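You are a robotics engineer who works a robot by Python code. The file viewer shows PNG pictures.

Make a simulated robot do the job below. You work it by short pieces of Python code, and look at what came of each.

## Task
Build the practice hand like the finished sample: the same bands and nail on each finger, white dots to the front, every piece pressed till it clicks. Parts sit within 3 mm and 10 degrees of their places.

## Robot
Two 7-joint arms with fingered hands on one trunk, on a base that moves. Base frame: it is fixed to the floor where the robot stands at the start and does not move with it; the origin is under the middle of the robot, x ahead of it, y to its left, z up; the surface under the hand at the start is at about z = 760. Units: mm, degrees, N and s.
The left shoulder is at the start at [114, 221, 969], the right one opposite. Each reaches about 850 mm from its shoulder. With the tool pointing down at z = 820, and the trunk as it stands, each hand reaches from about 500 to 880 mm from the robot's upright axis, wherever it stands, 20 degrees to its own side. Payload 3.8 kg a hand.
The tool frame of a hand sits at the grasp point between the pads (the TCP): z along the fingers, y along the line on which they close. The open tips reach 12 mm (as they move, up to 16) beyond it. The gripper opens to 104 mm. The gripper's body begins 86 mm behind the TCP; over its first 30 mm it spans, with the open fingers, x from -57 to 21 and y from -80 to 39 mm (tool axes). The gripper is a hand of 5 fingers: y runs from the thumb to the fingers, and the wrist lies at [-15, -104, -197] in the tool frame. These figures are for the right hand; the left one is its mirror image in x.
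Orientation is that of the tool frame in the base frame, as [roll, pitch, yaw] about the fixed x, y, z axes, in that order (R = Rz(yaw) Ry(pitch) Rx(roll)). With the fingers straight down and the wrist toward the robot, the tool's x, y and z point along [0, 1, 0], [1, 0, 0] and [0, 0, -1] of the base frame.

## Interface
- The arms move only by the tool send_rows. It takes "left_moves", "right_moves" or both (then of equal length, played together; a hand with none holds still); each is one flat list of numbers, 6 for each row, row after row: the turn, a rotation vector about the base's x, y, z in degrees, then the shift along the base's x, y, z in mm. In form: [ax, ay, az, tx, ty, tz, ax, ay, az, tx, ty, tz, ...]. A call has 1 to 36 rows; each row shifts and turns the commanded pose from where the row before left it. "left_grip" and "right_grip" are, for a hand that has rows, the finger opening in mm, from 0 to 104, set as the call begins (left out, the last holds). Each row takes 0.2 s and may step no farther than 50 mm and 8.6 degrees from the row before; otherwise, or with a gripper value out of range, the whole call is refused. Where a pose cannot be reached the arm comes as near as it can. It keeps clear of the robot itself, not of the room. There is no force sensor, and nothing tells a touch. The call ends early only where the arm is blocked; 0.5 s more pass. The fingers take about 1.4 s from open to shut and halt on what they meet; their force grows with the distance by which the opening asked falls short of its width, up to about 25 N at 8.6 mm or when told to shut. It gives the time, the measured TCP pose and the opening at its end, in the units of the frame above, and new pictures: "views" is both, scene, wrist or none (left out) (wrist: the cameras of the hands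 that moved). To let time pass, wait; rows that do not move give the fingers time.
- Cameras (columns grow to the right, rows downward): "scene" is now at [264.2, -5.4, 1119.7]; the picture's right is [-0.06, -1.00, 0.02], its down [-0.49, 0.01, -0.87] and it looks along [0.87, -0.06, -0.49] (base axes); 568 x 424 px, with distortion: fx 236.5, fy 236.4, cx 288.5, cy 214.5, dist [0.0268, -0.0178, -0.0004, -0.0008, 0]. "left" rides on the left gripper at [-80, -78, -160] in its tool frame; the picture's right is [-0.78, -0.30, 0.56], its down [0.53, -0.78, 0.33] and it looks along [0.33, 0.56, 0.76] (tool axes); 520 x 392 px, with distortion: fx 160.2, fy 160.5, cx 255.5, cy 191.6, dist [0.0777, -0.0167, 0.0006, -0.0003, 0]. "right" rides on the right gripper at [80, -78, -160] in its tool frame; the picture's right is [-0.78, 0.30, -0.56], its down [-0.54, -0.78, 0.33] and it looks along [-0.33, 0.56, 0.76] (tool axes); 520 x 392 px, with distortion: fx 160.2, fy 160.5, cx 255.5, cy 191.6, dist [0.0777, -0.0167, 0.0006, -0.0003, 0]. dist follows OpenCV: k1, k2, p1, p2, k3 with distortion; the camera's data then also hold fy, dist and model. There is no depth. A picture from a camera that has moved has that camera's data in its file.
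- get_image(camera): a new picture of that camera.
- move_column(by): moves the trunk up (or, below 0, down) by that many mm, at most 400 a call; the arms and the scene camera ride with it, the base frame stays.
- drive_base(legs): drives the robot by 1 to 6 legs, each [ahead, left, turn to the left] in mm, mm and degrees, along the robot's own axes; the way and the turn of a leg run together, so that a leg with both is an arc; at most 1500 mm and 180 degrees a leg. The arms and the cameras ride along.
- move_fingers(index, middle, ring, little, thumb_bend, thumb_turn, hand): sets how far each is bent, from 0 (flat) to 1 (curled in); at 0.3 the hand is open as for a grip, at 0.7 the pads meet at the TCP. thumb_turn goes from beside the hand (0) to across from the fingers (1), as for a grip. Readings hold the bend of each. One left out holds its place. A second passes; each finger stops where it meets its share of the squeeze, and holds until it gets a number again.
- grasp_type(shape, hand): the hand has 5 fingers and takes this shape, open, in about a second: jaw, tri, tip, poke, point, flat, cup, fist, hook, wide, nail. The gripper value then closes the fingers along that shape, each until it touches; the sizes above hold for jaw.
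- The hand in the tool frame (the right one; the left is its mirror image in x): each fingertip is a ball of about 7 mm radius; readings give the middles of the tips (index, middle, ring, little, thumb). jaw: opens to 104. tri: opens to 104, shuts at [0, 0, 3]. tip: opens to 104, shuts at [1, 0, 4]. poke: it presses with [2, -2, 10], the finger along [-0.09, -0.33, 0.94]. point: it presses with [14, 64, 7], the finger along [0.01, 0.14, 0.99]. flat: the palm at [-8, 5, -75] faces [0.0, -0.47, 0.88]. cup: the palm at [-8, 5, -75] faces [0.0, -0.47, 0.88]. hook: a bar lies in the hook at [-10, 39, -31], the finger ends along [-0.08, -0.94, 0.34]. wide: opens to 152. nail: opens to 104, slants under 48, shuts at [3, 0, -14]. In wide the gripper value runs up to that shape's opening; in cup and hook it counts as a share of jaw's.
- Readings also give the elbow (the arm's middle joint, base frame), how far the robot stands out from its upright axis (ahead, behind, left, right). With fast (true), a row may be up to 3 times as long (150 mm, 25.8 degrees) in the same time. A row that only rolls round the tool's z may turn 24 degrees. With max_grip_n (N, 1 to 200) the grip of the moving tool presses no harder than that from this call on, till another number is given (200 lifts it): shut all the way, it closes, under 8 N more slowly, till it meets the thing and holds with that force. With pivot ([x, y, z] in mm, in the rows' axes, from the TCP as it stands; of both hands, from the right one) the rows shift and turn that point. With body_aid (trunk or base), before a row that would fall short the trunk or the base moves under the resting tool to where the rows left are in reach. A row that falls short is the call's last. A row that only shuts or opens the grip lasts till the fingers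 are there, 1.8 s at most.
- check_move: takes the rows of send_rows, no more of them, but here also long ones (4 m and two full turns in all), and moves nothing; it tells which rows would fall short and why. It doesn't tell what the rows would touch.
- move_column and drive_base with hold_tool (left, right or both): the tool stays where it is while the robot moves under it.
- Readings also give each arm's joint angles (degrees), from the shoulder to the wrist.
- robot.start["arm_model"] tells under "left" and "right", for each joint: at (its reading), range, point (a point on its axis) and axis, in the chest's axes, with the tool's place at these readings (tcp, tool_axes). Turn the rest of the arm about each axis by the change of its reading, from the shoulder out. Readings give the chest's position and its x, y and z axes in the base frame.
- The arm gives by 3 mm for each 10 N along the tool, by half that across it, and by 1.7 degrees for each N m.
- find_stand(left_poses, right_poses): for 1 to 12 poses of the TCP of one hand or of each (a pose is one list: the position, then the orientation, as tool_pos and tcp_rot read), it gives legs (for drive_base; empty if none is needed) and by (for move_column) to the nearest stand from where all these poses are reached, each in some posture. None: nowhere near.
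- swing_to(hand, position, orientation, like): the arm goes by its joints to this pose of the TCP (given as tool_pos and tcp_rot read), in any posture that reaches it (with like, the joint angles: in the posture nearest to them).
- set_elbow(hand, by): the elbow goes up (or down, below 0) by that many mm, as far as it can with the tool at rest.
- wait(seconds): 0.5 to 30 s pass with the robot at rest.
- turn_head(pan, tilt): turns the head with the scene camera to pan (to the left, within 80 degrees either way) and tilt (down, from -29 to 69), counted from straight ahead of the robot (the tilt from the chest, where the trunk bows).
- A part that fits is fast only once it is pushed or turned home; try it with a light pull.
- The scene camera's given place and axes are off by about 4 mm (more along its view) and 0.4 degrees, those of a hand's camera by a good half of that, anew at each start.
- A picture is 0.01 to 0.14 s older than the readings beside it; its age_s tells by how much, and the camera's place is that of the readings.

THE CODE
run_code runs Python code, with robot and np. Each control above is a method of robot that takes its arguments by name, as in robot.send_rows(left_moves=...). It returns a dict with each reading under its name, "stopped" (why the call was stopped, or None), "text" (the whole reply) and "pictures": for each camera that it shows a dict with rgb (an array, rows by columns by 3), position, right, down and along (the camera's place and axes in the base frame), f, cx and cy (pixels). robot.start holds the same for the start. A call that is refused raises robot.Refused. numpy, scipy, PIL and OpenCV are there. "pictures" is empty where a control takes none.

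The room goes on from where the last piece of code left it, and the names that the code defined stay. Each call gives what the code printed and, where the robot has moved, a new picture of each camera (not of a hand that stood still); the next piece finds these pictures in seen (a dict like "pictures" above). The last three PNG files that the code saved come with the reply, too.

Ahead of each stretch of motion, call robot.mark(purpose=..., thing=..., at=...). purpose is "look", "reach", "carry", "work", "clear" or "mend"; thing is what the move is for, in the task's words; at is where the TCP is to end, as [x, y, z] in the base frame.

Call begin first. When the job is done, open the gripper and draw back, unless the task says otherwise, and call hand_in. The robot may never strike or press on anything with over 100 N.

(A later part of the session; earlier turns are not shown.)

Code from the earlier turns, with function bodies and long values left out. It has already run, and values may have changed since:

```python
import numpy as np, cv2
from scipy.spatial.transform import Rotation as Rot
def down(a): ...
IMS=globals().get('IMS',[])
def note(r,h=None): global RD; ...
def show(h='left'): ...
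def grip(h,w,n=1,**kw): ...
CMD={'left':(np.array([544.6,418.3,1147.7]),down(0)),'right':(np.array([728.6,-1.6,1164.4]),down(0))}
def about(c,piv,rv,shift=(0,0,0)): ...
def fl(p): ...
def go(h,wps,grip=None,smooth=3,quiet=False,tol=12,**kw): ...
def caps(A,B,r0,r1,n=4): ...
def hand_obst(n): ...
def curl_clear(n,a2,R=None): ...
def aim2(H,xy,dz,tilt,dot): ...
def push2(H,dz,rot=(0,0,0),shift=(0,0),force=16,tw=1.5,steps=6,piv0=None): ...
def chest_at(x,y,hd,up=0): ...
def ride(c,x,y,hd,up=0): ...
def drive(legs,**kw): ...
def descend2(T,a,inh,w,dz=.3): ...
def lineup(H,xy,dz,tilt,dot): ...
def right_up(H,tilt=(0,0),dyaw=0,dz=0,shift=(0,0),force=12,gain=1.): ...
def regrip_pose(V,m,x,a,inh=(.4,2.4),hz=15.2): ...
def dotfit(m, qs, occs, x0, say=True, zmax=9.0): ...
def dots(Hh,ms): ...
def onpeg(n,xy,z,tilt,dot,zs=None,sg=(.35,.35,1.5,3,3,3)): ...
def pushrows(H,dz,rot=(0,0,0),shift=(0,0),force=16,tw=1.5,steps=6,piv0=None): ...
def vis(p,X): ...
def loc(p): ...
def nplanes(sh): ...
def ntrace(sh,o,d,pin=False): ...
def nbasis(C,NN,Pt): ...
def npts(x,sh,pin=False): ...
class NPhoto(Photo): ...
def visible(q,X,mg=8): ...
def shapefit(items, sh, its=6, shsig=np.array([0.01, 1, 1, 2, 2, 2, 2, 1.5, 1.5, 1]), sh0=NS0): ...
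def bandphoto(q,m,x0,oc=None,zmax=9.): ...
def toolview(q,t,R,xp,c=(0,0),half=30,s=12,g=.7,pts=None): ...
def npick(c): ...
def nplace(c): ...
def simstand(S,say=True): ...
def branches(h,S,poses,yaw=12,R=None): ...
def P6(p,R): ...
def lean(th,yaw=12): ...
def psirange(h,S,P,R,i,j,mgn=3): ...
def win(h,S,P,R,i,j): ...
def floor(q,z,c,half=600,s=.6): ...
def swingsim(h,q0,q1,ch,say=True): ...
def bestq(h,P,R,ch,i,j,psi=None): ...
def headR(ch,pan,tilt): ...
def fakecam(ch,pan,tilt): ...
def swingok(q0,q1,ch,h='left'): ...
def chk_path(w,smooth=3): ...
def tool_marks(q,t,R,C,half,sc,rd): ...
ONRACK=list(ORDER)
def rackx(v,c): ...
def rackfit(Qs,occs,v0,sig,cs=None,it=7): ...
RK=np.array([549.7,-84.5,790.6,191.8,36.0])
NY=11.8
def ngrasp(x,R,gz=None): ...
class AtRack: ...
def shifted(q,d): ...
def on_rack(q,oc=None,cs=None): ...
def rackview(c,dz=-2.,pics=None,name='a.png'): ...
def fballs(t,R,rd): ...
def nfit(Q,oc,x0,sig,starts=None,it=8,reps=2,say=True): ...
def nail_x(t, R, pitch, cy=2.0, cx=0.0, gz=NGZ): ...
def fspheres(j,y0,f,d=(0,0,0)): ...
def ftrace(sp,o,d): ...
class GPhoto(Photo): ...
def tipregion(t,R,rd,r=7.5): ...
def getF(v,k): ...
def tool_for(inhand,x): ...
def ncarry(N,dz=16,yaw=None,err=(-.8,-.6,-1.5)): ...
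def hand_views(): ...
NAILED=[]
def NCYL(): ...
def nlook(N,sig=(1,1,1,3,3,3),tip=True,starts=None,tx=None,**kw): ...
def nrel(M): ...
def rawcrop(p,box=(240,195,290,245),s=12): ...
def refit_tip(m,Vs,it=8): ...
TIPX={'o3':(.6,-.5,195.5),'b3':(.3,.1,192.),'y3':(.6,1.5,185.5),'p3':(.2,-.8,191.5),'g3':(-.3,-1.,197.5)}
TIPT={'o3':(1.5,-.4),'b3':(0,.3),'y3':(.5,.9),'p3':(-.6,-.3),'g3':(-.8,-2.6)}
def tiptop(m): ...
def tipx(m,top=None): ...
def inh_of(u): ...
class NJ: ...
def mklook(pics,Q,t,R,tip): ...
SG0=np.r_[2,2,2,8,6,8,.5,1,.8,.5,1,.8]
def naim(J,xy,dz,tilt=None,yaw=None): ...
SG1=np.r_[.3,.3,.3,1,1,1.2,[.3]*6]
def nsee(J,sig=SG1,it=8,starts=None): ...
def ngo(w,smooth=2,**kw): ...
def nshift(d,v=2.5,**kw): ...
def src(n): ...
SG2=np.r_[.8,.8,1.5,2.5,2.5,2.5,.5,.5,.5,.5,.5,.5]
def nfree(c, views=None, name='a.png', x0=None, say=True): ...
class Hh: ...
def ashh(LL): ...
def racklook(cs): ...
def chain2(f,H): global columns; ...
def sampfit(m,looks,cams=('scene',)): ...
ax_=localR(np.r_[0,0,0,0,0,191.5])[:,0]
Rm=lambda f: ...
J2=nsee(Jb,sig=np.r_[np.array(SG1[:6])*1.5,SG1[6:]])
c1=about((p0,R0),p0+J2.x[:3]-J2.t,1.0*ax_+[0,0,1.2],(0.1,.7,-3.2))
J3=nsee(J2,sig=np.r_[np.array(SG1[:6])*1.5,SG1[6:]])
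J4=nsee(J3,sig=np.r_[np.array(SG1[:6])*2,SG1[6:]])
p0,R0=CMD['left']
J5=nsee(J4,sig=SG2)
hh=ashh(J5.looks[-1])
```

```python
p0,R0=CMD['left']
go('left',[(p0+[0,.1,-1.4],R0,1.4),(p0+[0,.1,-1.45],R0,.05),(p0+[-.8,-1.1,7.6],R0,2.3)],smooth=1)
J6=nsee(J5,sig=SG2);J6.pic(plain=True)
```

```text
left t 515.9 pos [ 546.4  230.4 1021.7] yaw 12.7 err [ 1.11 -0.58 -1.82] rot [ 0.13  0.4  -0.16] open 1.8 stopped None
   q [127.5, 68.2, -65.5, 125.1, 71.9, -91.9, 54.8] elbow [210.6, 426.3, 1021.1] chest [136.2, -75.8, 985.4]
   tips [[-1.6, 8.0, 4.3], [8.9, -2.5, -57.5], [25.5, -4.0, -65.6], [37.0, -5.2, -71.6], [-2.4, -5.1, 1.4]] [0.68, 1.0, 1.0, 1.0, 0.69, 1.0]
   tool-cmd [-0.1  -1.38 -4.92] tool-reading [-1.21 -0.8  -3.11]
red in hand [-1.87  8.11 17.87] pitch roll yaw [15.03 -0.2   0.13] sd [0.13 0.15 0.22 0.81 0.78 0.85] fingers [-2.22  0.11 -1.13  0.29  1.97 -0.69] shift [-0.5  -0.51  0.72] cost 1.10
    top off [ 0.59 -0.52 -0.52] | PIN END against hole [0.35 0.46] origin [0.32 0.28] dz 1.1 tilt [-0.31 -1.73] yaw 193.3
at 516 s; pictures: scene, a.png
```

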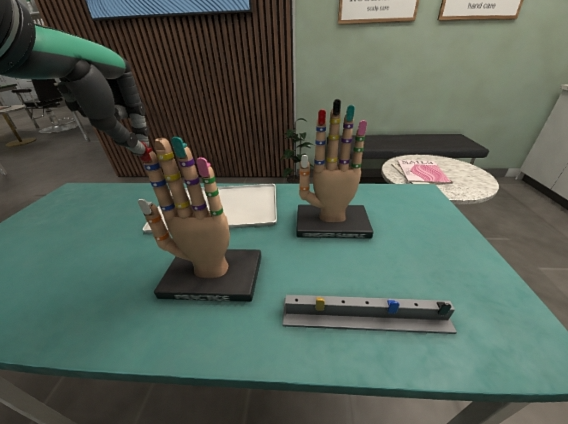

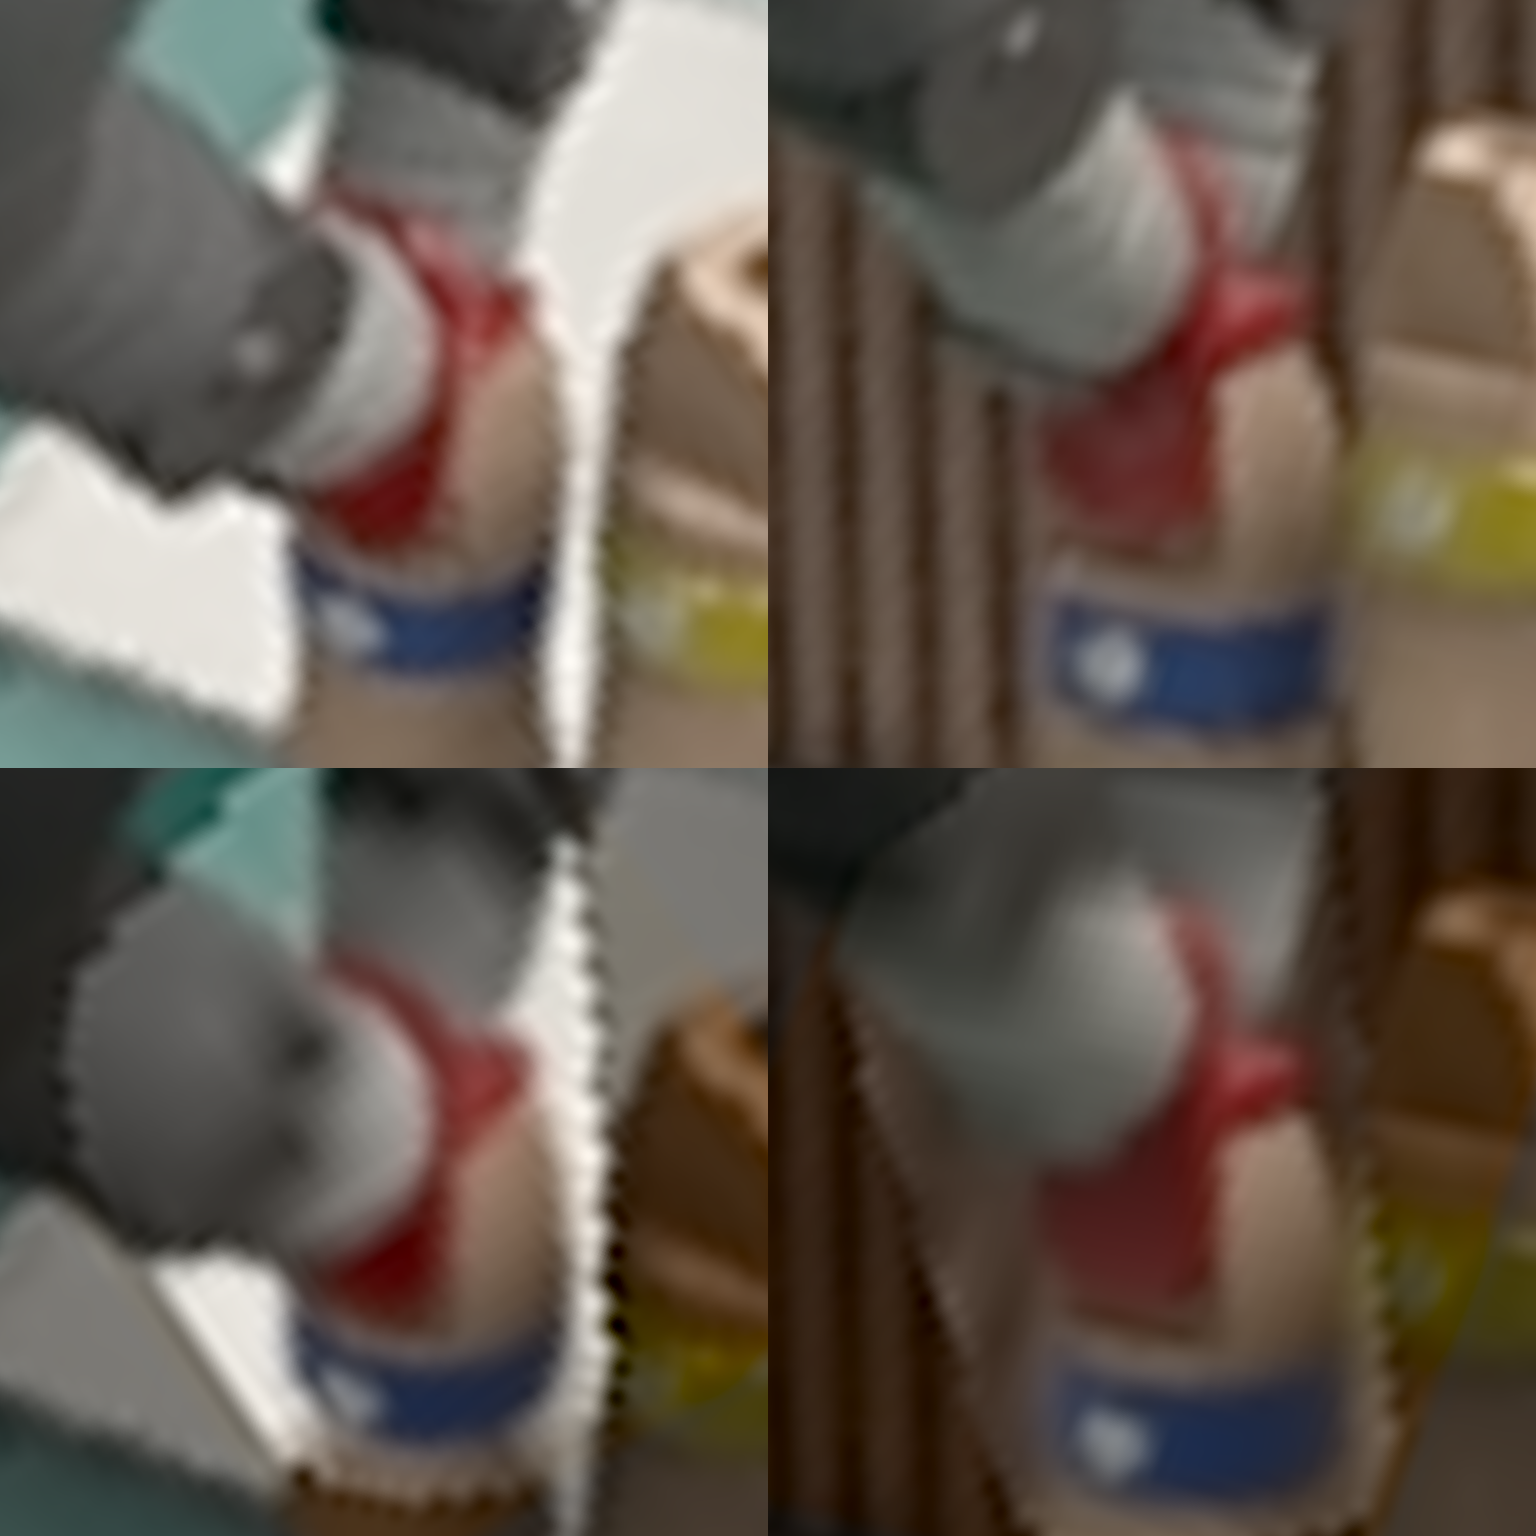

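```python
p0,R0=CMD['left']
robot.mark(purpose="clear",thing="red nail",at=fl(p0+[-18,-2,40]))
grip('left',14)
go('left',[(p0+[-1,1,16],R0,8),(p0+[-6,0,32],R0,13),(p0+[-18,-2,40],R0,15)],smooth=2)
NAILED.append('red');VW=hand_views();v_,x_=nfree('red',VW)
hh=Hh();hh.pics,hh.Q,hh.t,hh.R=VW;hh.h='left';hh.n='g3'
for f_ in 'bypg': chain2(f_,hh)
```

```text
left t 517.4 pos [ 546.3  230.2 1023.2] yaw 12.7 err [ 1.01 -0.78 -0.32] rot [ 0.08  0.18 -0.17] open 15.9 stopped None
   q [127.6, 68.2, -65.5, 125.0, 71.8, -91.9, 54.8] elbow [213.5, 424.7, 1022.5] chest [135.7, -76.1, 985.6]
   tips [[-0.4, 15.0, 3.8], [8.3, -4.4, -50.1], [24.8, -7.3, -57.2], [37.3, -8.1, -62.6], [-0.4, -14.7, 2.5]] [0.64, 0.95, 0.96, 0.97, 0.65, 1.0]
left t 519.1 pos [ 526.4  229.  1062.8] yaw 12.6 err [-0.89  0.02 -0.72] rot [ 0.08  0.18 -0.27] open 15.9 stopped None
   q [133.0, 66.4, -63.4, 122.1, 76.6, -96.9, 53.0] elbow [213.3, 423.7, 1034.7] chest [135.4, -76.1, 986.2]
   tips [[-0.4, 15.0, 3.8], [8.2, -3.9, -47.2], [25.5, -7.2, -56.2], [35.8, -9.3, -62.1], [-0.4, -14.7, 2.5]] [0.64, 0.93, 0.95, 0.96, 0.65, 1.0]
   tool-cmd [-1.81 -0.49 -3.07] tool-reading [-0.92 -0.51 -2.36]
red origin against the top [-0.09 -0.54  1.34] tilt [ 0.56 -1.98] yaw 191.8 sd [0.13 0.12 0.14 0.35 0.48 0.59] top off [ 0.1  -0.96  0.02] cost 0.87
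    b1 foot [-0.32 -0.71  0.12] tilt [-1.13 -0.87] dot 187.2 top [-1.11 -1.31  0.11] cost 0.67
    b2 foot [ 0.16 -0.9   0.17] tilt [-1.5   0.96] dot 192.6 top [-0.49 -0.49  0.16] cost 0.62
    b3 foot [ 0.08 -0.28  0.09] tilt [ 2.1  -2.33] dot 193.7 top [ 0.96 -1.27  0.05] cost 0.99
    y1 foot [-0.73  0.15  0.86] tilt [-2.18 -1.68] dot 198.7 top [-2.45 -1.17  0.81] cost 0.72
    y2 foot [-0.15  0.6   0.36] tilt [-0.08 -0.71] dot 188.6 top [-0.19  0.24  0.36] cost 0.81
    y3 foot [0.64 1.13 0.  ] tilt [1.51 0.09] dot 184.8 top [ 1.33  1.18 -0.01] cost 1.00
    p1 foot [-0.61 -0.09  0.07] tilt [ 0.87 -0.24] dot 189.0 top [ 0.03 -0.27  0.07] cost 0.90
    p2 foot [ 0.28 -0.16  0.46] tilt [-0.29 -0.66] dot 186.3 top [ 0.14 -0.47  0.46] cost 0.75
    p3 foot [ 0.38 -0.24  0.03] tilt [ 1.13 -0.05] dot 191.5 top [ 0.88 -0.26  0.02] cost 0.90
    g1 foot [-0.09  0.03 -0.21] tilt [-1.41 -0.79] dot 191.3 top [-0.9  -0.43 -0.23] cost 0.97
    g2 foot [-0.93 -0.49 -0.29] tilt [-1.38 -0.41] dot 192.3 top [-1.43 -0.65 -0.3 ] cost 1.17
    g3 foot [-1.41 -0.65 -0.06] tilt [ 0.89 -3.27] dot 190.8 top [-1.07 -1.93 -0.1 ] cost 1.17
at 519 s; pictures: scene, left, a.png
```

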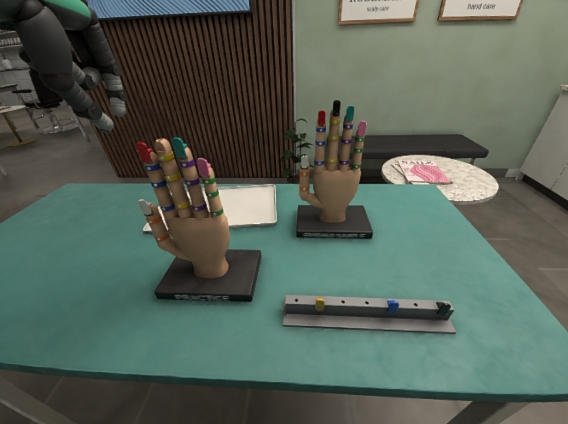

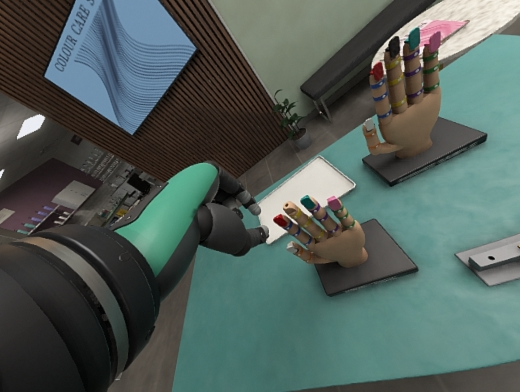

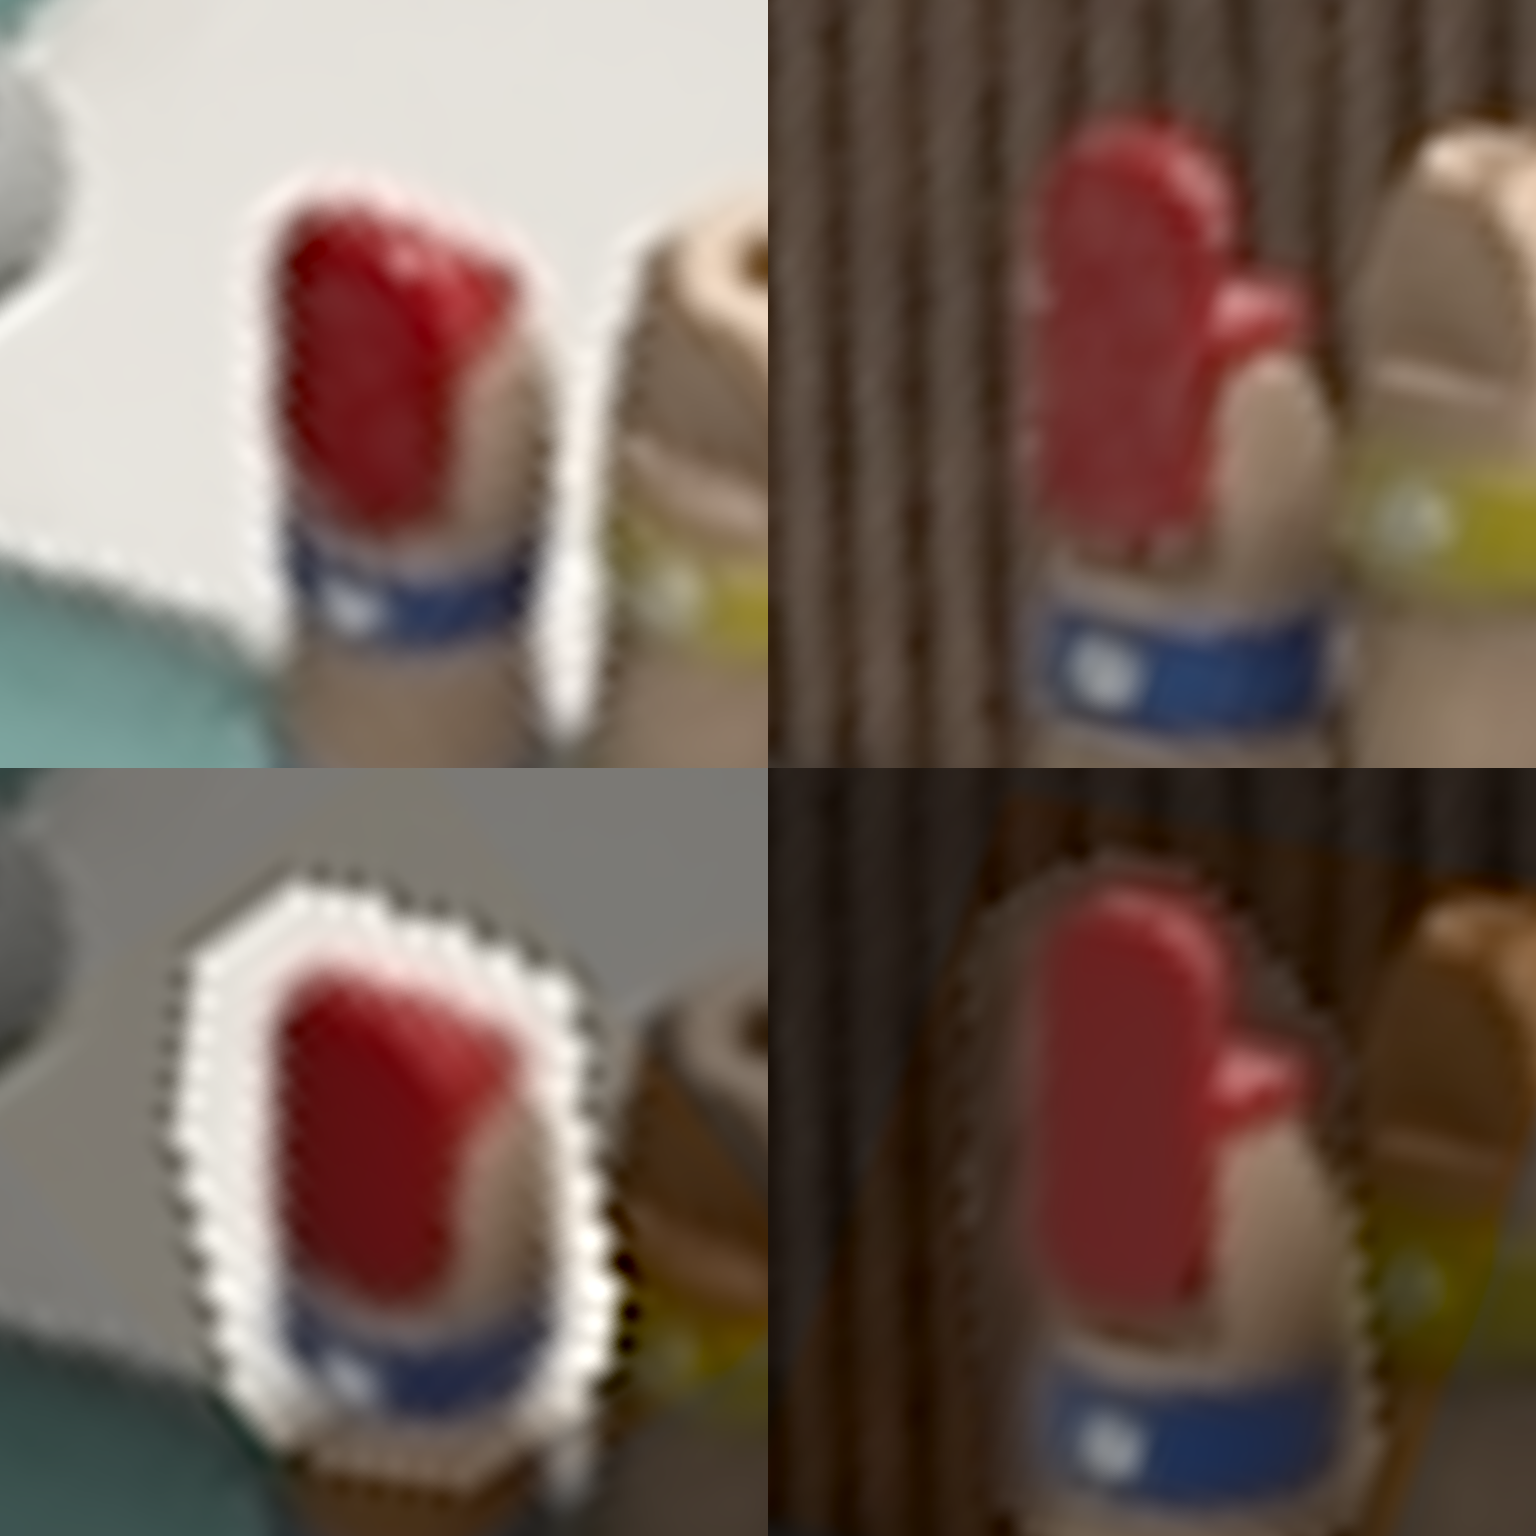

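```python
TIPX['b3']=(0.6,-0.7,192.);TIPT['b3']=(.5,-.8)
c_='black';RW=down(NY);g_=ngrasp(rackx(RK,c_),RW)+[1.4,1.8,1.3];print(g_)
robot.mark(purpose="reach",thing="black nail",at=fl(g_))
R0=CMD['left'][1];Rm=lambda f:Rot.from_matrix([R0,RW]).mean([1-f,f]).as_matrix()
ngo([(np.array([512,95,1052]),Rm(.3),42),(g_+[-8,20,75],RW,48),(g_+[0,0,18],RW,18)],smooth=3)
RV1=rackview(c_)
```

```text
[ 564.61 -190.62  809.2 ]
16 rows: every row is in reach | model: arm clearance 91, ik err 0.3, lowest elbow 1029, margin 8, max step 7, q end [123.  -8. -90.  91.  65. -95.  99.] elbow [ 420.  130. 1029.]
left t 522.8 pos [ 564.6 -190.4  826.4] yaw 12.1 err [-0.01  0.22 -0.8 ] rot [-0.17 -0.14  0.3 ] open 15.9 stopped None
   q [126.3, -7.7, -92.8, 91.2, 68.2, -91.8, 101.0] elbow [417.9, 128.4, 1044.4] chest [135.5, -76.3, 986.3]
   tips [[-0.4, 15.0, 3.8], [8.2, -3.9, -47.2], [25.5, -7.2, -56.2], [35.8, -9.3, -62.1], [-0.4, -14.7, 2.5]] [0.64, 0.93, 0.95, 0.96, 0.65, 1.0]
    scene rack seen off by [ 0.96 -0.06  1.19] [0.29 0.1  0.42] 2 0.5
   black way to the grasp (tool axes) [-0.4  -0.48 17.5 ] sd [0.1  0.16] cost 0.85 tool-reading [-1.03 -1.49 -1.  ]
at 523 s; pictures: scene, left, a.png
```

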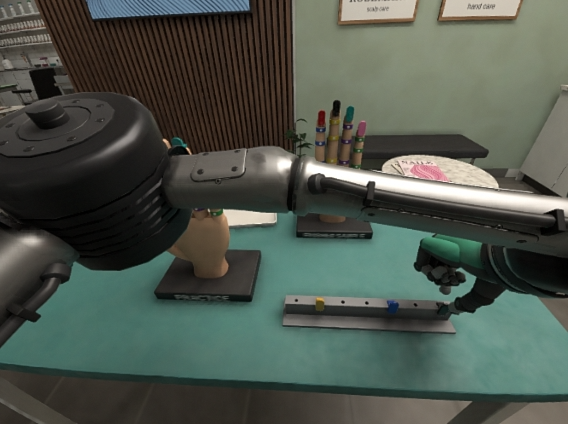

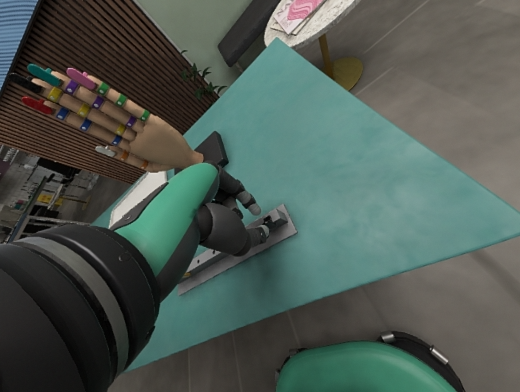

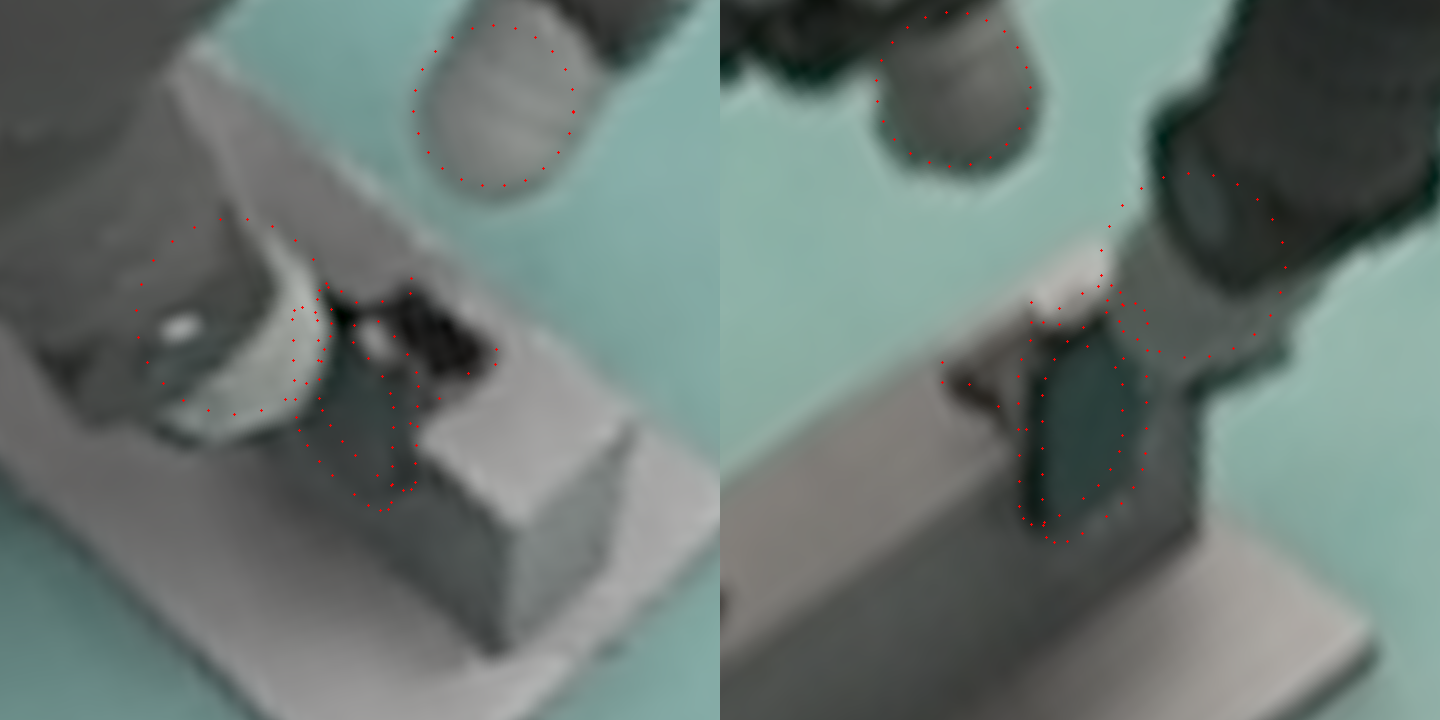

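```python
p0,R0=CMD['left'];d_=R0@(RV1['e']+[1.4,.1,.2]);print(d_)
go('left',[(p0+[d_[0],d_[1],-8],R0,8),(p0+d_,R0,5)],smooth=2)
RV2=rackview(c_)
```

```text
[ -0.58   0.9  -17.7 ]
left t 524.0 pos [ 566.2 -190.5  808.5] yaw 12.0 err [ 2.17 -0.78 -1.  ] rot [-0.27 -0.16  0.2 ] open 16.0 stopped None
   q [123.1, -7.6, -92.7, 91.9, 64.8, -92.7, 101.5] elbow [421.1, 130.5, 1025.0] chest [136.8, -76.8, 984.7]
   tips [[-1.8, 14.7, 4.1], [8.2, -3.9, -47.2], [25.5, -7.2, -56.2], [35.8, -9.3, -62.1], [-0.4, -14.7, 2.5]] [0.64, 0.93, 0.95, 0.96, 0.65, 1.0]
    scene rack seen off by [0.64 0.06 1.4 ] [0.28 0.1  0.38] 2 0.52
   black way to the grasp (tool axes) [-0.66 -0.99 -0.4 ] sd [0.14 0.18] cost 0.75 tool-reading [-2.16 -1.07 -1.  ]
at 524 s; pictures: scene, left, a.png
```

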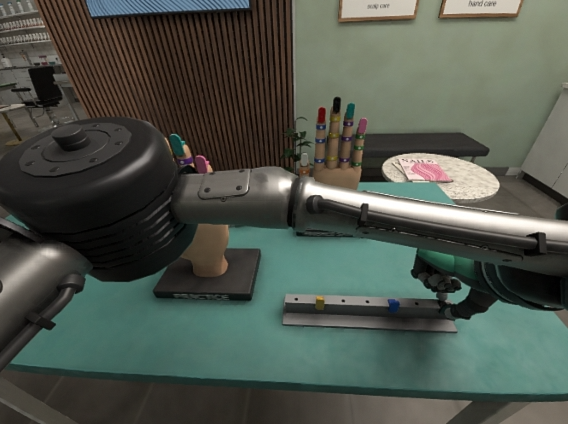

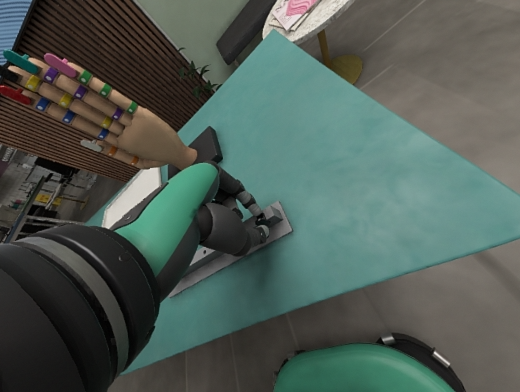

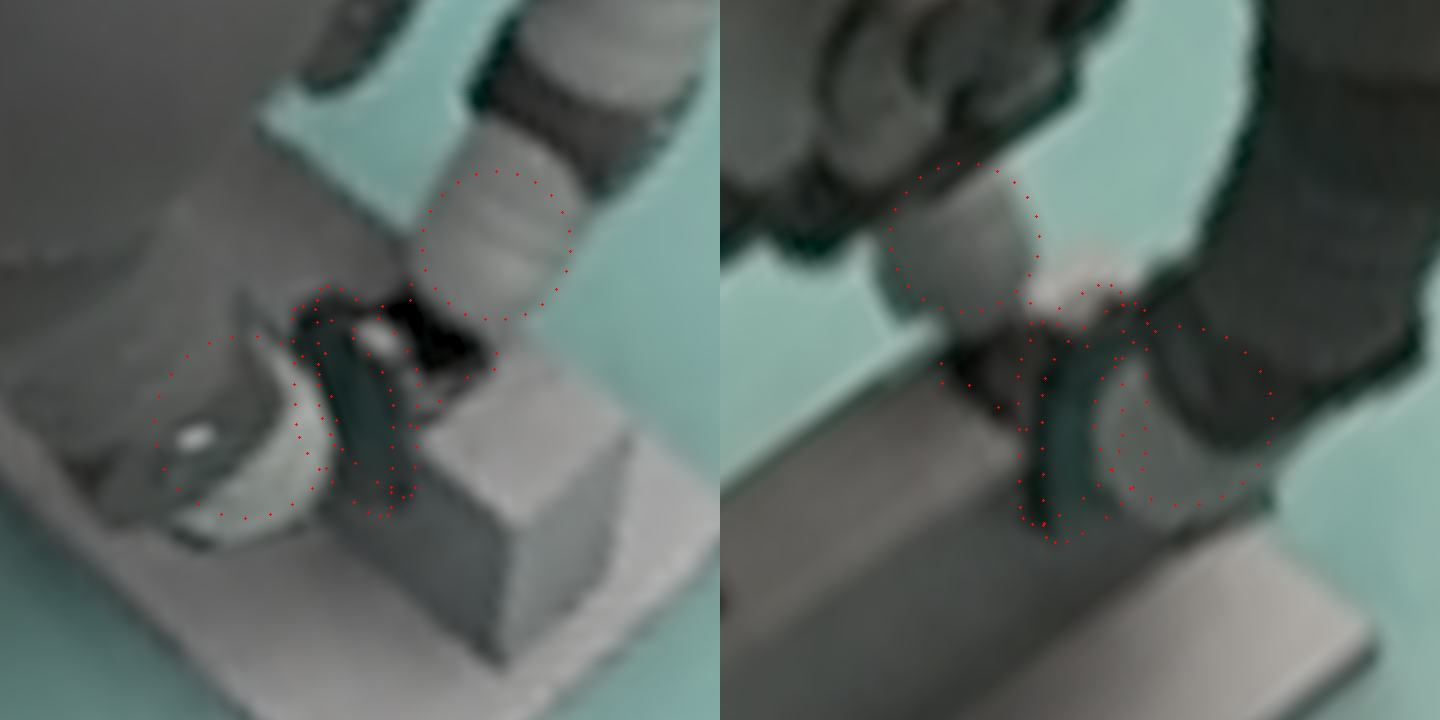

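```python
p0,R0=CMD['left'];d_=R0@np.array([.5,-.6,0])
r=robot.send_rows(left_moves=[0,0,0,*d_],left_grip=0.,max_grip_n=8);CMD['left']=(p0+d_,R0);note(r,'left');show()
assert r['left_opening']<5
robot.mark(purpose="carry",thing="black nail",at=fl(tiptop('y3')+[-11,-2,17]))
p0,R0=CMD['left']
go('left',[(p0+[0,0,1],R0,.5),(p0+[0,0,9],R0,3),(p0+[0,0,39],R0,12)],smooth=2)
ONRACK.remove('black')
L1,y0_=racklook(['yellow','blue'])
U0=np.r_[-.7,7.5,18,14,0,2,-1.5,0,-1,0,1.2,-.5]
N1=NJ(c_,[L1],U0,SG0,y0_,starts=[np.zeros(6),np.r_[0,0,1.5,-8,0,-4],np.r_[0,0,-1,0,0,4]]);N1.pic(plain=True)
```

```text
left t 525.5 pos [ 564.3 -190.5  808.8] yaw 12.1 err [ 0.96 -1.15 -0.7 ] rot [-0.13 -0.33  0.3 ] open 0.0 stopped None
   q [123.1, -7.4, -92.7, 92.3, 64.7, -92.8, 101.6] elbow [421.1, 130.5, 1025.0] chest [136.4, -76.9, 984.7]
   tips [[-0.8, 9.8, 4.6], [7.4, -3.9, -53.6], [25.0, -7.3, -61.1], [34.8, -7.7, -66.8], [-0.7, -6.5, 3.2]] [0.65, 0.97, 0.99, 1.0, 0.71, 1.0]
left t 527.7 pos [ 563.2 -188.8  848. ] yaw 12.1 err [-0.14  0.55 -0.5 ] rot [-0.2  -0.04  0.3 ] open 0.8 stopped None
   q [125.6, -7.2, -88.4, 91.1, 67.3, -95.8, 98.7] elbow [417.7, 131.5, 1041.3] chest [136.4, -77.0, 984.6]
   tips [[-1.3, 9.9, 5.3], [7.5, -2.0, -58.7], [24.7, -4.1, -66.7], [36.7, -5.1, -71.2], [-0.8, -4.5, 2.0]] [0.65, 1.0, 1.0, 1.0, 0.72, 1.0]
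    scene rack seen off by [ 1.18 -0.01  0.64] [0.25 0.11 0.34] 2 0.58
   tool-reading [ 0.46 -1.83 -0.19]
       [-2.04  8.37 17.59 16.32  3.87  1.36] 1196
       [-2.22  8.19 17.19 13.75  5.87  0.07] 1231
       [-2.15  8.25 17.32 16.59  2.91  2.15] 1169
black in hand [-2.15  8.25 17.32] pitch roll yaw [16.59  2.91  2.15] sd [0.1  0.08 0.14 0.42 0.51 0.61] fingers [-1.34 -0.42 -0.67 -0.25  1.3  -0.02] shift [-0.61 -1.03 -0.04] cost 0.90
at 528 s; pictures: scene, left, a.png
```

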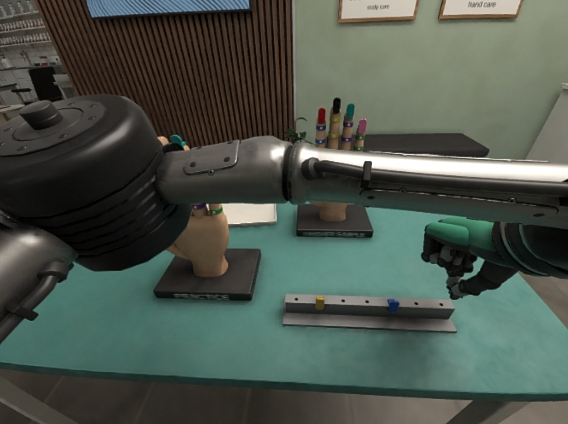

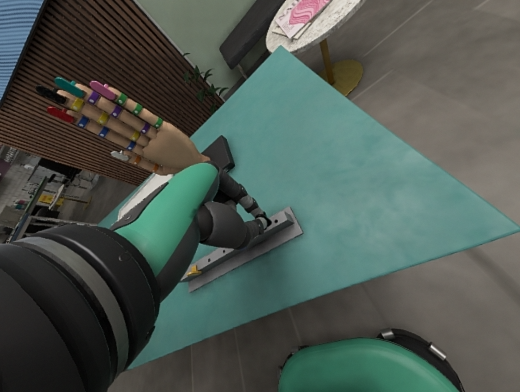

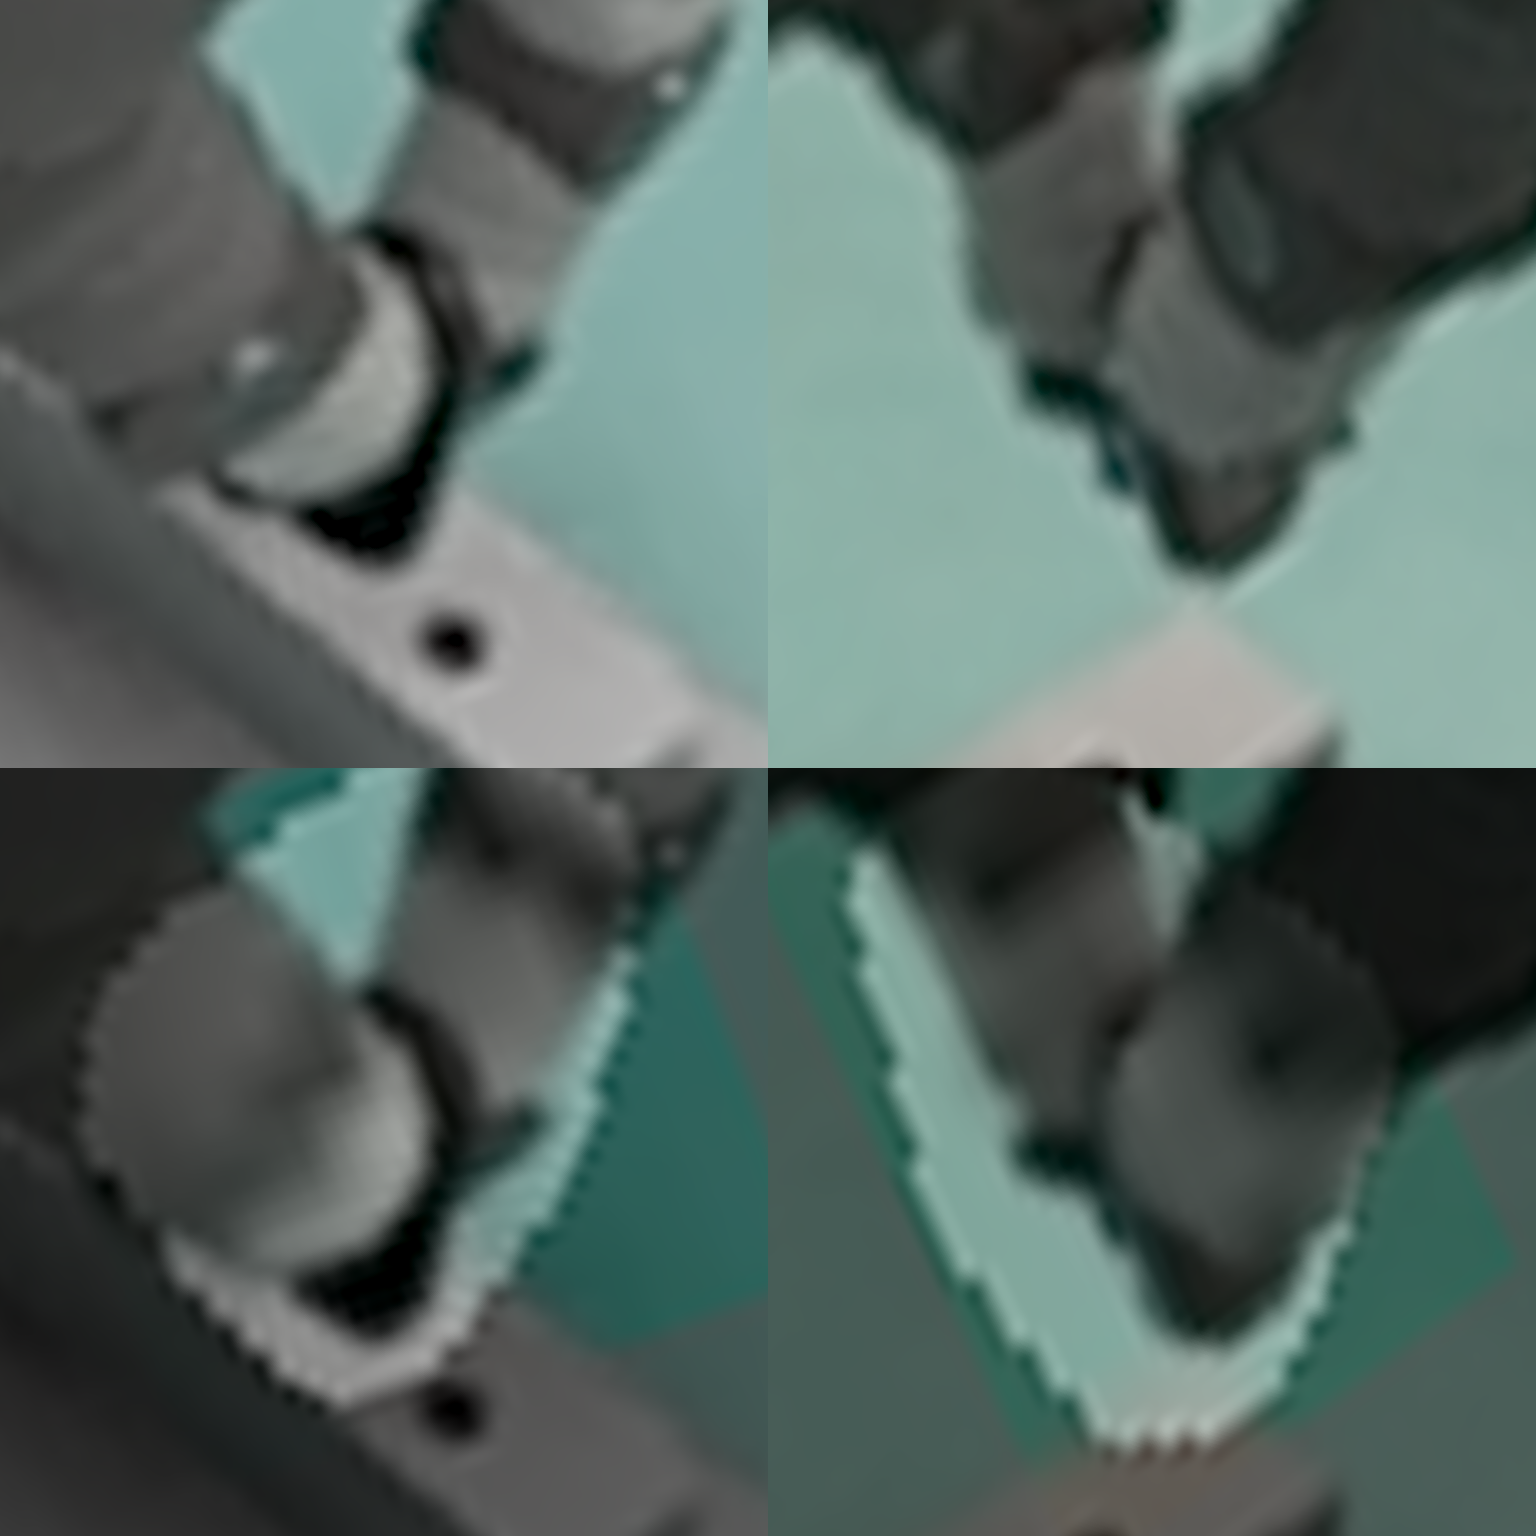

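```python
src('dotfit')
yt=tiptop('y3')-[0,0,45]
for q_ in IMS[-150:]:
    d_=np.array(q_['position'])-yt;print(q_['id'],q_['cam'][0],round(q_['read']['clock']),'az %.0f el %.0f D %.0f'%(np.degrees(np.arctan2(d_[1],d_[0]))%360,np.degrees(np.arctan2(d_[2],np.hypot(*d_[:2]))),np.linalg.norm(d_)),end=' | ')
```

```text
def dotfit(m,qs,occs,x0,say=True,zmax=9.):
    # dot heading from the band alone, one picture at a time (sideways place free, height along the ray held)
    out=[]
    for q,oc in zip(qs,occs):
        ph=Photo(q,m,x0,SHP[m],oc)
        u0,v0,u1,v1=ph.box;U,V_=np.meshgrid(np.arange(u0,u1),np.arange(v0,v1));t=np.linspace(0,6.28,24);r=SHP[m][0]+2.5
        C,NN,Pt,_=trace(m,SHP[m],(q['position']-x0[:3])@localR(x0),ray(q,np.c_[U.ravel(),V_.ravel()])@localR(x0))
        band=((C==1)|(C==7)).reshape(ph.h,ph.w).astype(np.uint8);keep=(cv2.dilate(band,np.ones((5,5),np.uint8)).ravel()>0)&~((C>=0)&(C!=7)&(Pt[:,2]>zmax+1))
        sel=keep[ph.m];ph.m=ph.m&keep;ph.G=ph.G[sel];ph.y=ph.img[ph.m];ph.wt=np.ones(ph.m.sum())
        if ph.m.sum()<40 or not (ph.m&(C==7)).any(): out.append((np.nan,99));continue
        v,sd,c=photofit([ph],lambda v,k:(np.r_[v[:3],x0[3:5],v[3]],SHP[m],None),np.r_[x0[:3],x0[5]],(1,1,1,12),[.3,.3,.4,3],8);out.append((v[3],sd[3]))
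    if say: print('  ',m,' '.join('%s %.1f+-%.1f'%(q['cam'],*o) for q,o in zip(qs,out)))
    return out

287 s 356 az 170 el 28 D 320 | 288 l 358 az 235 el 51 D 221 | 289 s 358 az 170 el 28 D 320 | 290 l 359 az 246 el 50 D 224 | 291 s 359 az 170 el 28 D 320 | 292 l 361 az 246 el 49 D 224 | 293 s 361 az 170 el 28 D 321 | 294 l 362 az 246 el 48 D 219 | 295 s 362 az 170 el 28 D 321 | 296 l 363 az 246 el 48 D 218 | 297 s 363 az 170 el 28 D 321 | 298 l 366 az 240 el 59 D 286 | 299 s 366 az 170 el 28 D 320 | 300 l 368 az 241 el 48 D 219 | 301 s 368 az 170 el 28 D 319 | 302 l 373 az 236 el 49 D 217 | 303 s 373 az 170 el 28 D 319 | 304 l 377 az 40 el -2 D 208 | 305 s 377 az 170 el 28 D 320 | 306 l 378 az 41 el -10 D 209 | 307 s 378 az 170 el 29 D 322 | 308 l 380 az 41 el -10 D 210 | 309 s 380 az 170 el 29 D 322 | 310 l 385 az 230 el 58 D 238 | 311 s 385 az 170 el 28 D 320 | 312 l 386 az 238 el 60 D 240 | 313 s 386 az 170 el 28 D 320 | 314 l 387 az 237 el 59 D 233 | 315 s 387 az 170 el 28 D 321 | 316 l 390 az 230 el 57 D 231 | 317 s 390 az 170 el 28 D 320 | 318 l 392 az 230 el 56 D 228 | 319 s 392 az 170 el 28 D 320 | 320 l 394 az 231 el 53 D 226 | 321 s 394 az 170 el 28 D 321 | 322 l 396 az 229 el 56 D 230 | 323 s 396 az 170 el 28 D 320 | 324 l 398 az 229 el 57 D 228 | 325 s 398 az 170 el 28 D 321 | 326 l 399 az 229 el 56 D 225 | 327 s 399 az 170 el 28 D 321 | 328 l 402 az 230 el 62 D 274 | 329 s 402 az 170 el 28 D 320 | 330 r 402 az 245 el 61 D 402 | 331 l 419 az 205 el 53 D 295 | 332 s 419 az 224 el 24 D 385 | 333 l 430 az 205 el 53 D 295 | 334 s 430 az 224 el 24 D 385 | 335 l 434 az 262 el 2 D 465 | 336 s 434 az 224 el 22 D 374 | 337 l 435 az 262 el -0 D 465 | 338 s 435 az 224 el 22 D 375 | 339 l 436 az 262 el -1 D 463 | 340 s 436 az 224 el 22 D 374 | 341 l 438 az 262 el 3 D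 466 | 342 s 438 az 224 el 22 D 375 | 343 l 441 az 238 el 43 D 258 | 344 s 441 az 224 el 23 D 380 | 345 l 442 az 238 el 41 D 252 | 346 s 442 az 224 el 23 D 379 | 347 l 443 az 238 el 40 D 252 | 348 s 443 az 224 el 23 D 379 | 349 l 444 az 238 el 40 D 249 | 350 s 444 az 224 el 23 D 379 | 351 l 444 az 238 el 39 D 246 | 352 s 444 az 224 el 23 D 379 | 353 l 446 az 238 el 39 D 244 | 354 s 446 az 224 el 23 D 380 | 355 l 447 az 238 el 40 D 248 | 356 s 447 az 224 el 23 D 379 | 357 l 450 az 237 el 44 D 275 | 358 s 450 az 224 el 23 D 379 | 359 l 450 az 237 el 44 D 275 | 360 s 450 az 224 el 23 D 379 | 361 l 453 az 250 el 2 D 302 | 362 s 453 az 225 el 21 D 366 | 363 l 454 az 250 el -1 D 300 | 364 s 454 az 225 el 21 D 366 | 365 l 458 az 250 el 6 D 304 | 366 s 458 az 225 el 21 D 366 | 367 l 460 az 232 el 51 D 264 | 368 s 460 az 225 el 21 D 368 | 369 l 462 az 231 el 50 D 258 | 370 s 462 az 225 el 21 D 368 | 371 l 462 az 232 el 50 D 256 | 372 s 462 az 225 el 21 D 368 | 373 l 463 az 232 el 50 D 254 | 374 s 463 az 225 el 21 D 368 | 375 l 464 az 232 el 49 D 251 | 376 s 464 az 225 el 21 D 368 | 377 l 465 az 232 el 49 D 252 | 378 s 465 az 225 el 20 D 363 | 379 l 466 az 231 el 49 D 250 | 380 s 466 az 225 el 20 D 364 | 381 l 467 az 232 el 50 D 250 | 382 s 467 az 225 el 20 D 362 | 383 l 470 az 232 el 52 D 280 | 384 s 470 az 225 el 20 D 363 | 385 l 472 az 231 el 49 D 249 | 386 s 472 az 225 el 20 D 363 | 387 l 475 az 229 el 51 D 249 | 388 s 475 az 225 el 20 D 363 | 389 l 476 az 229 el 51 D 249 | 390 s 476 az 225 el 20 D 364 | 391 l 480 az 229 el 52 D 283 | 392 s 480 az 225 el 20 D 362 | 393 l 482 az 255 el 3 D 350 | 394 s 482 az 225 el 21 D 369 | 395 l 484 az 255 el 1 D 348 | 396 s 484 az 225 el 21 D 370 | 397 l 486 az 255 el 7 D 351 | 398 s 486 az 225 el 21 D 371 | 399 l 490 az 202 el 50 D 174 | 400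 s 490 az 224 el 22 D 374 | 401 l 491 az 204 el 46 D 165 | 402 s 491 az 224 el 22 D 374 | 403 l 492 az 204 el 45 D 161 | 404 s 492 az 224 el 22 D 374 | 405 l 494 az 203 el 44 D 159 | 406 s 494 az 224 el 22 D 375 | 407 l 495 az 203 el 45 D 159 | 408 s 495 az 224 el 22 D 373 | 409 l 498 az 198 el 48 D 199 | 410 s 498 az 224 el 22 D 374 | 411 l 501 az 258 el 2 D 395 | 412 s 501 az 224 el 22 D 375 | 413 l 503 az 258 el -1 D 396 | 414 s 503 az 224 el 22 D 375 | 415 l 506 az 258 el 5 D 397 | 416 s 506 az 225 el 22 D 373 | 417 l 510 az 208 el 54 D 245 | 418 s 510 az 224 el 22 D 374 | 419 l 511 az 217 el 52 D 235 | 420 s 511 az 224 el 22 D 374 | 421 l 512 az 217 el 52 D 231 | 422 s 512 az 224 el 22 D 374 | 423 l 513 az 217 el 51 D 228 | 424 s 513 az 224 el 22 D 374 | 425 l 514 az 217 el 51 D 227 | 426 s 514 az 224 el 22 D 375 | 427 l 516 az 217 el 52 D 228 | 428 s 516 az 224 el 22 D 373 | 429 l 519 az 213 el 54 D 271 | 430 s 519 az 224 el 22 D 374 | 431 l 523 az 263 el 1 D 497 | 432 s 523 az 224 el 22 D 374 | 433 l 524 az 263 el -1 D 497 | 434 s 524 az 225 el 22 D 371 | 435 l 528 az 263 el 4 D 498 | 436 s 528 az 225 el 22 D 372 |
at 528 s; pictures: none, as the robot has not moved
```

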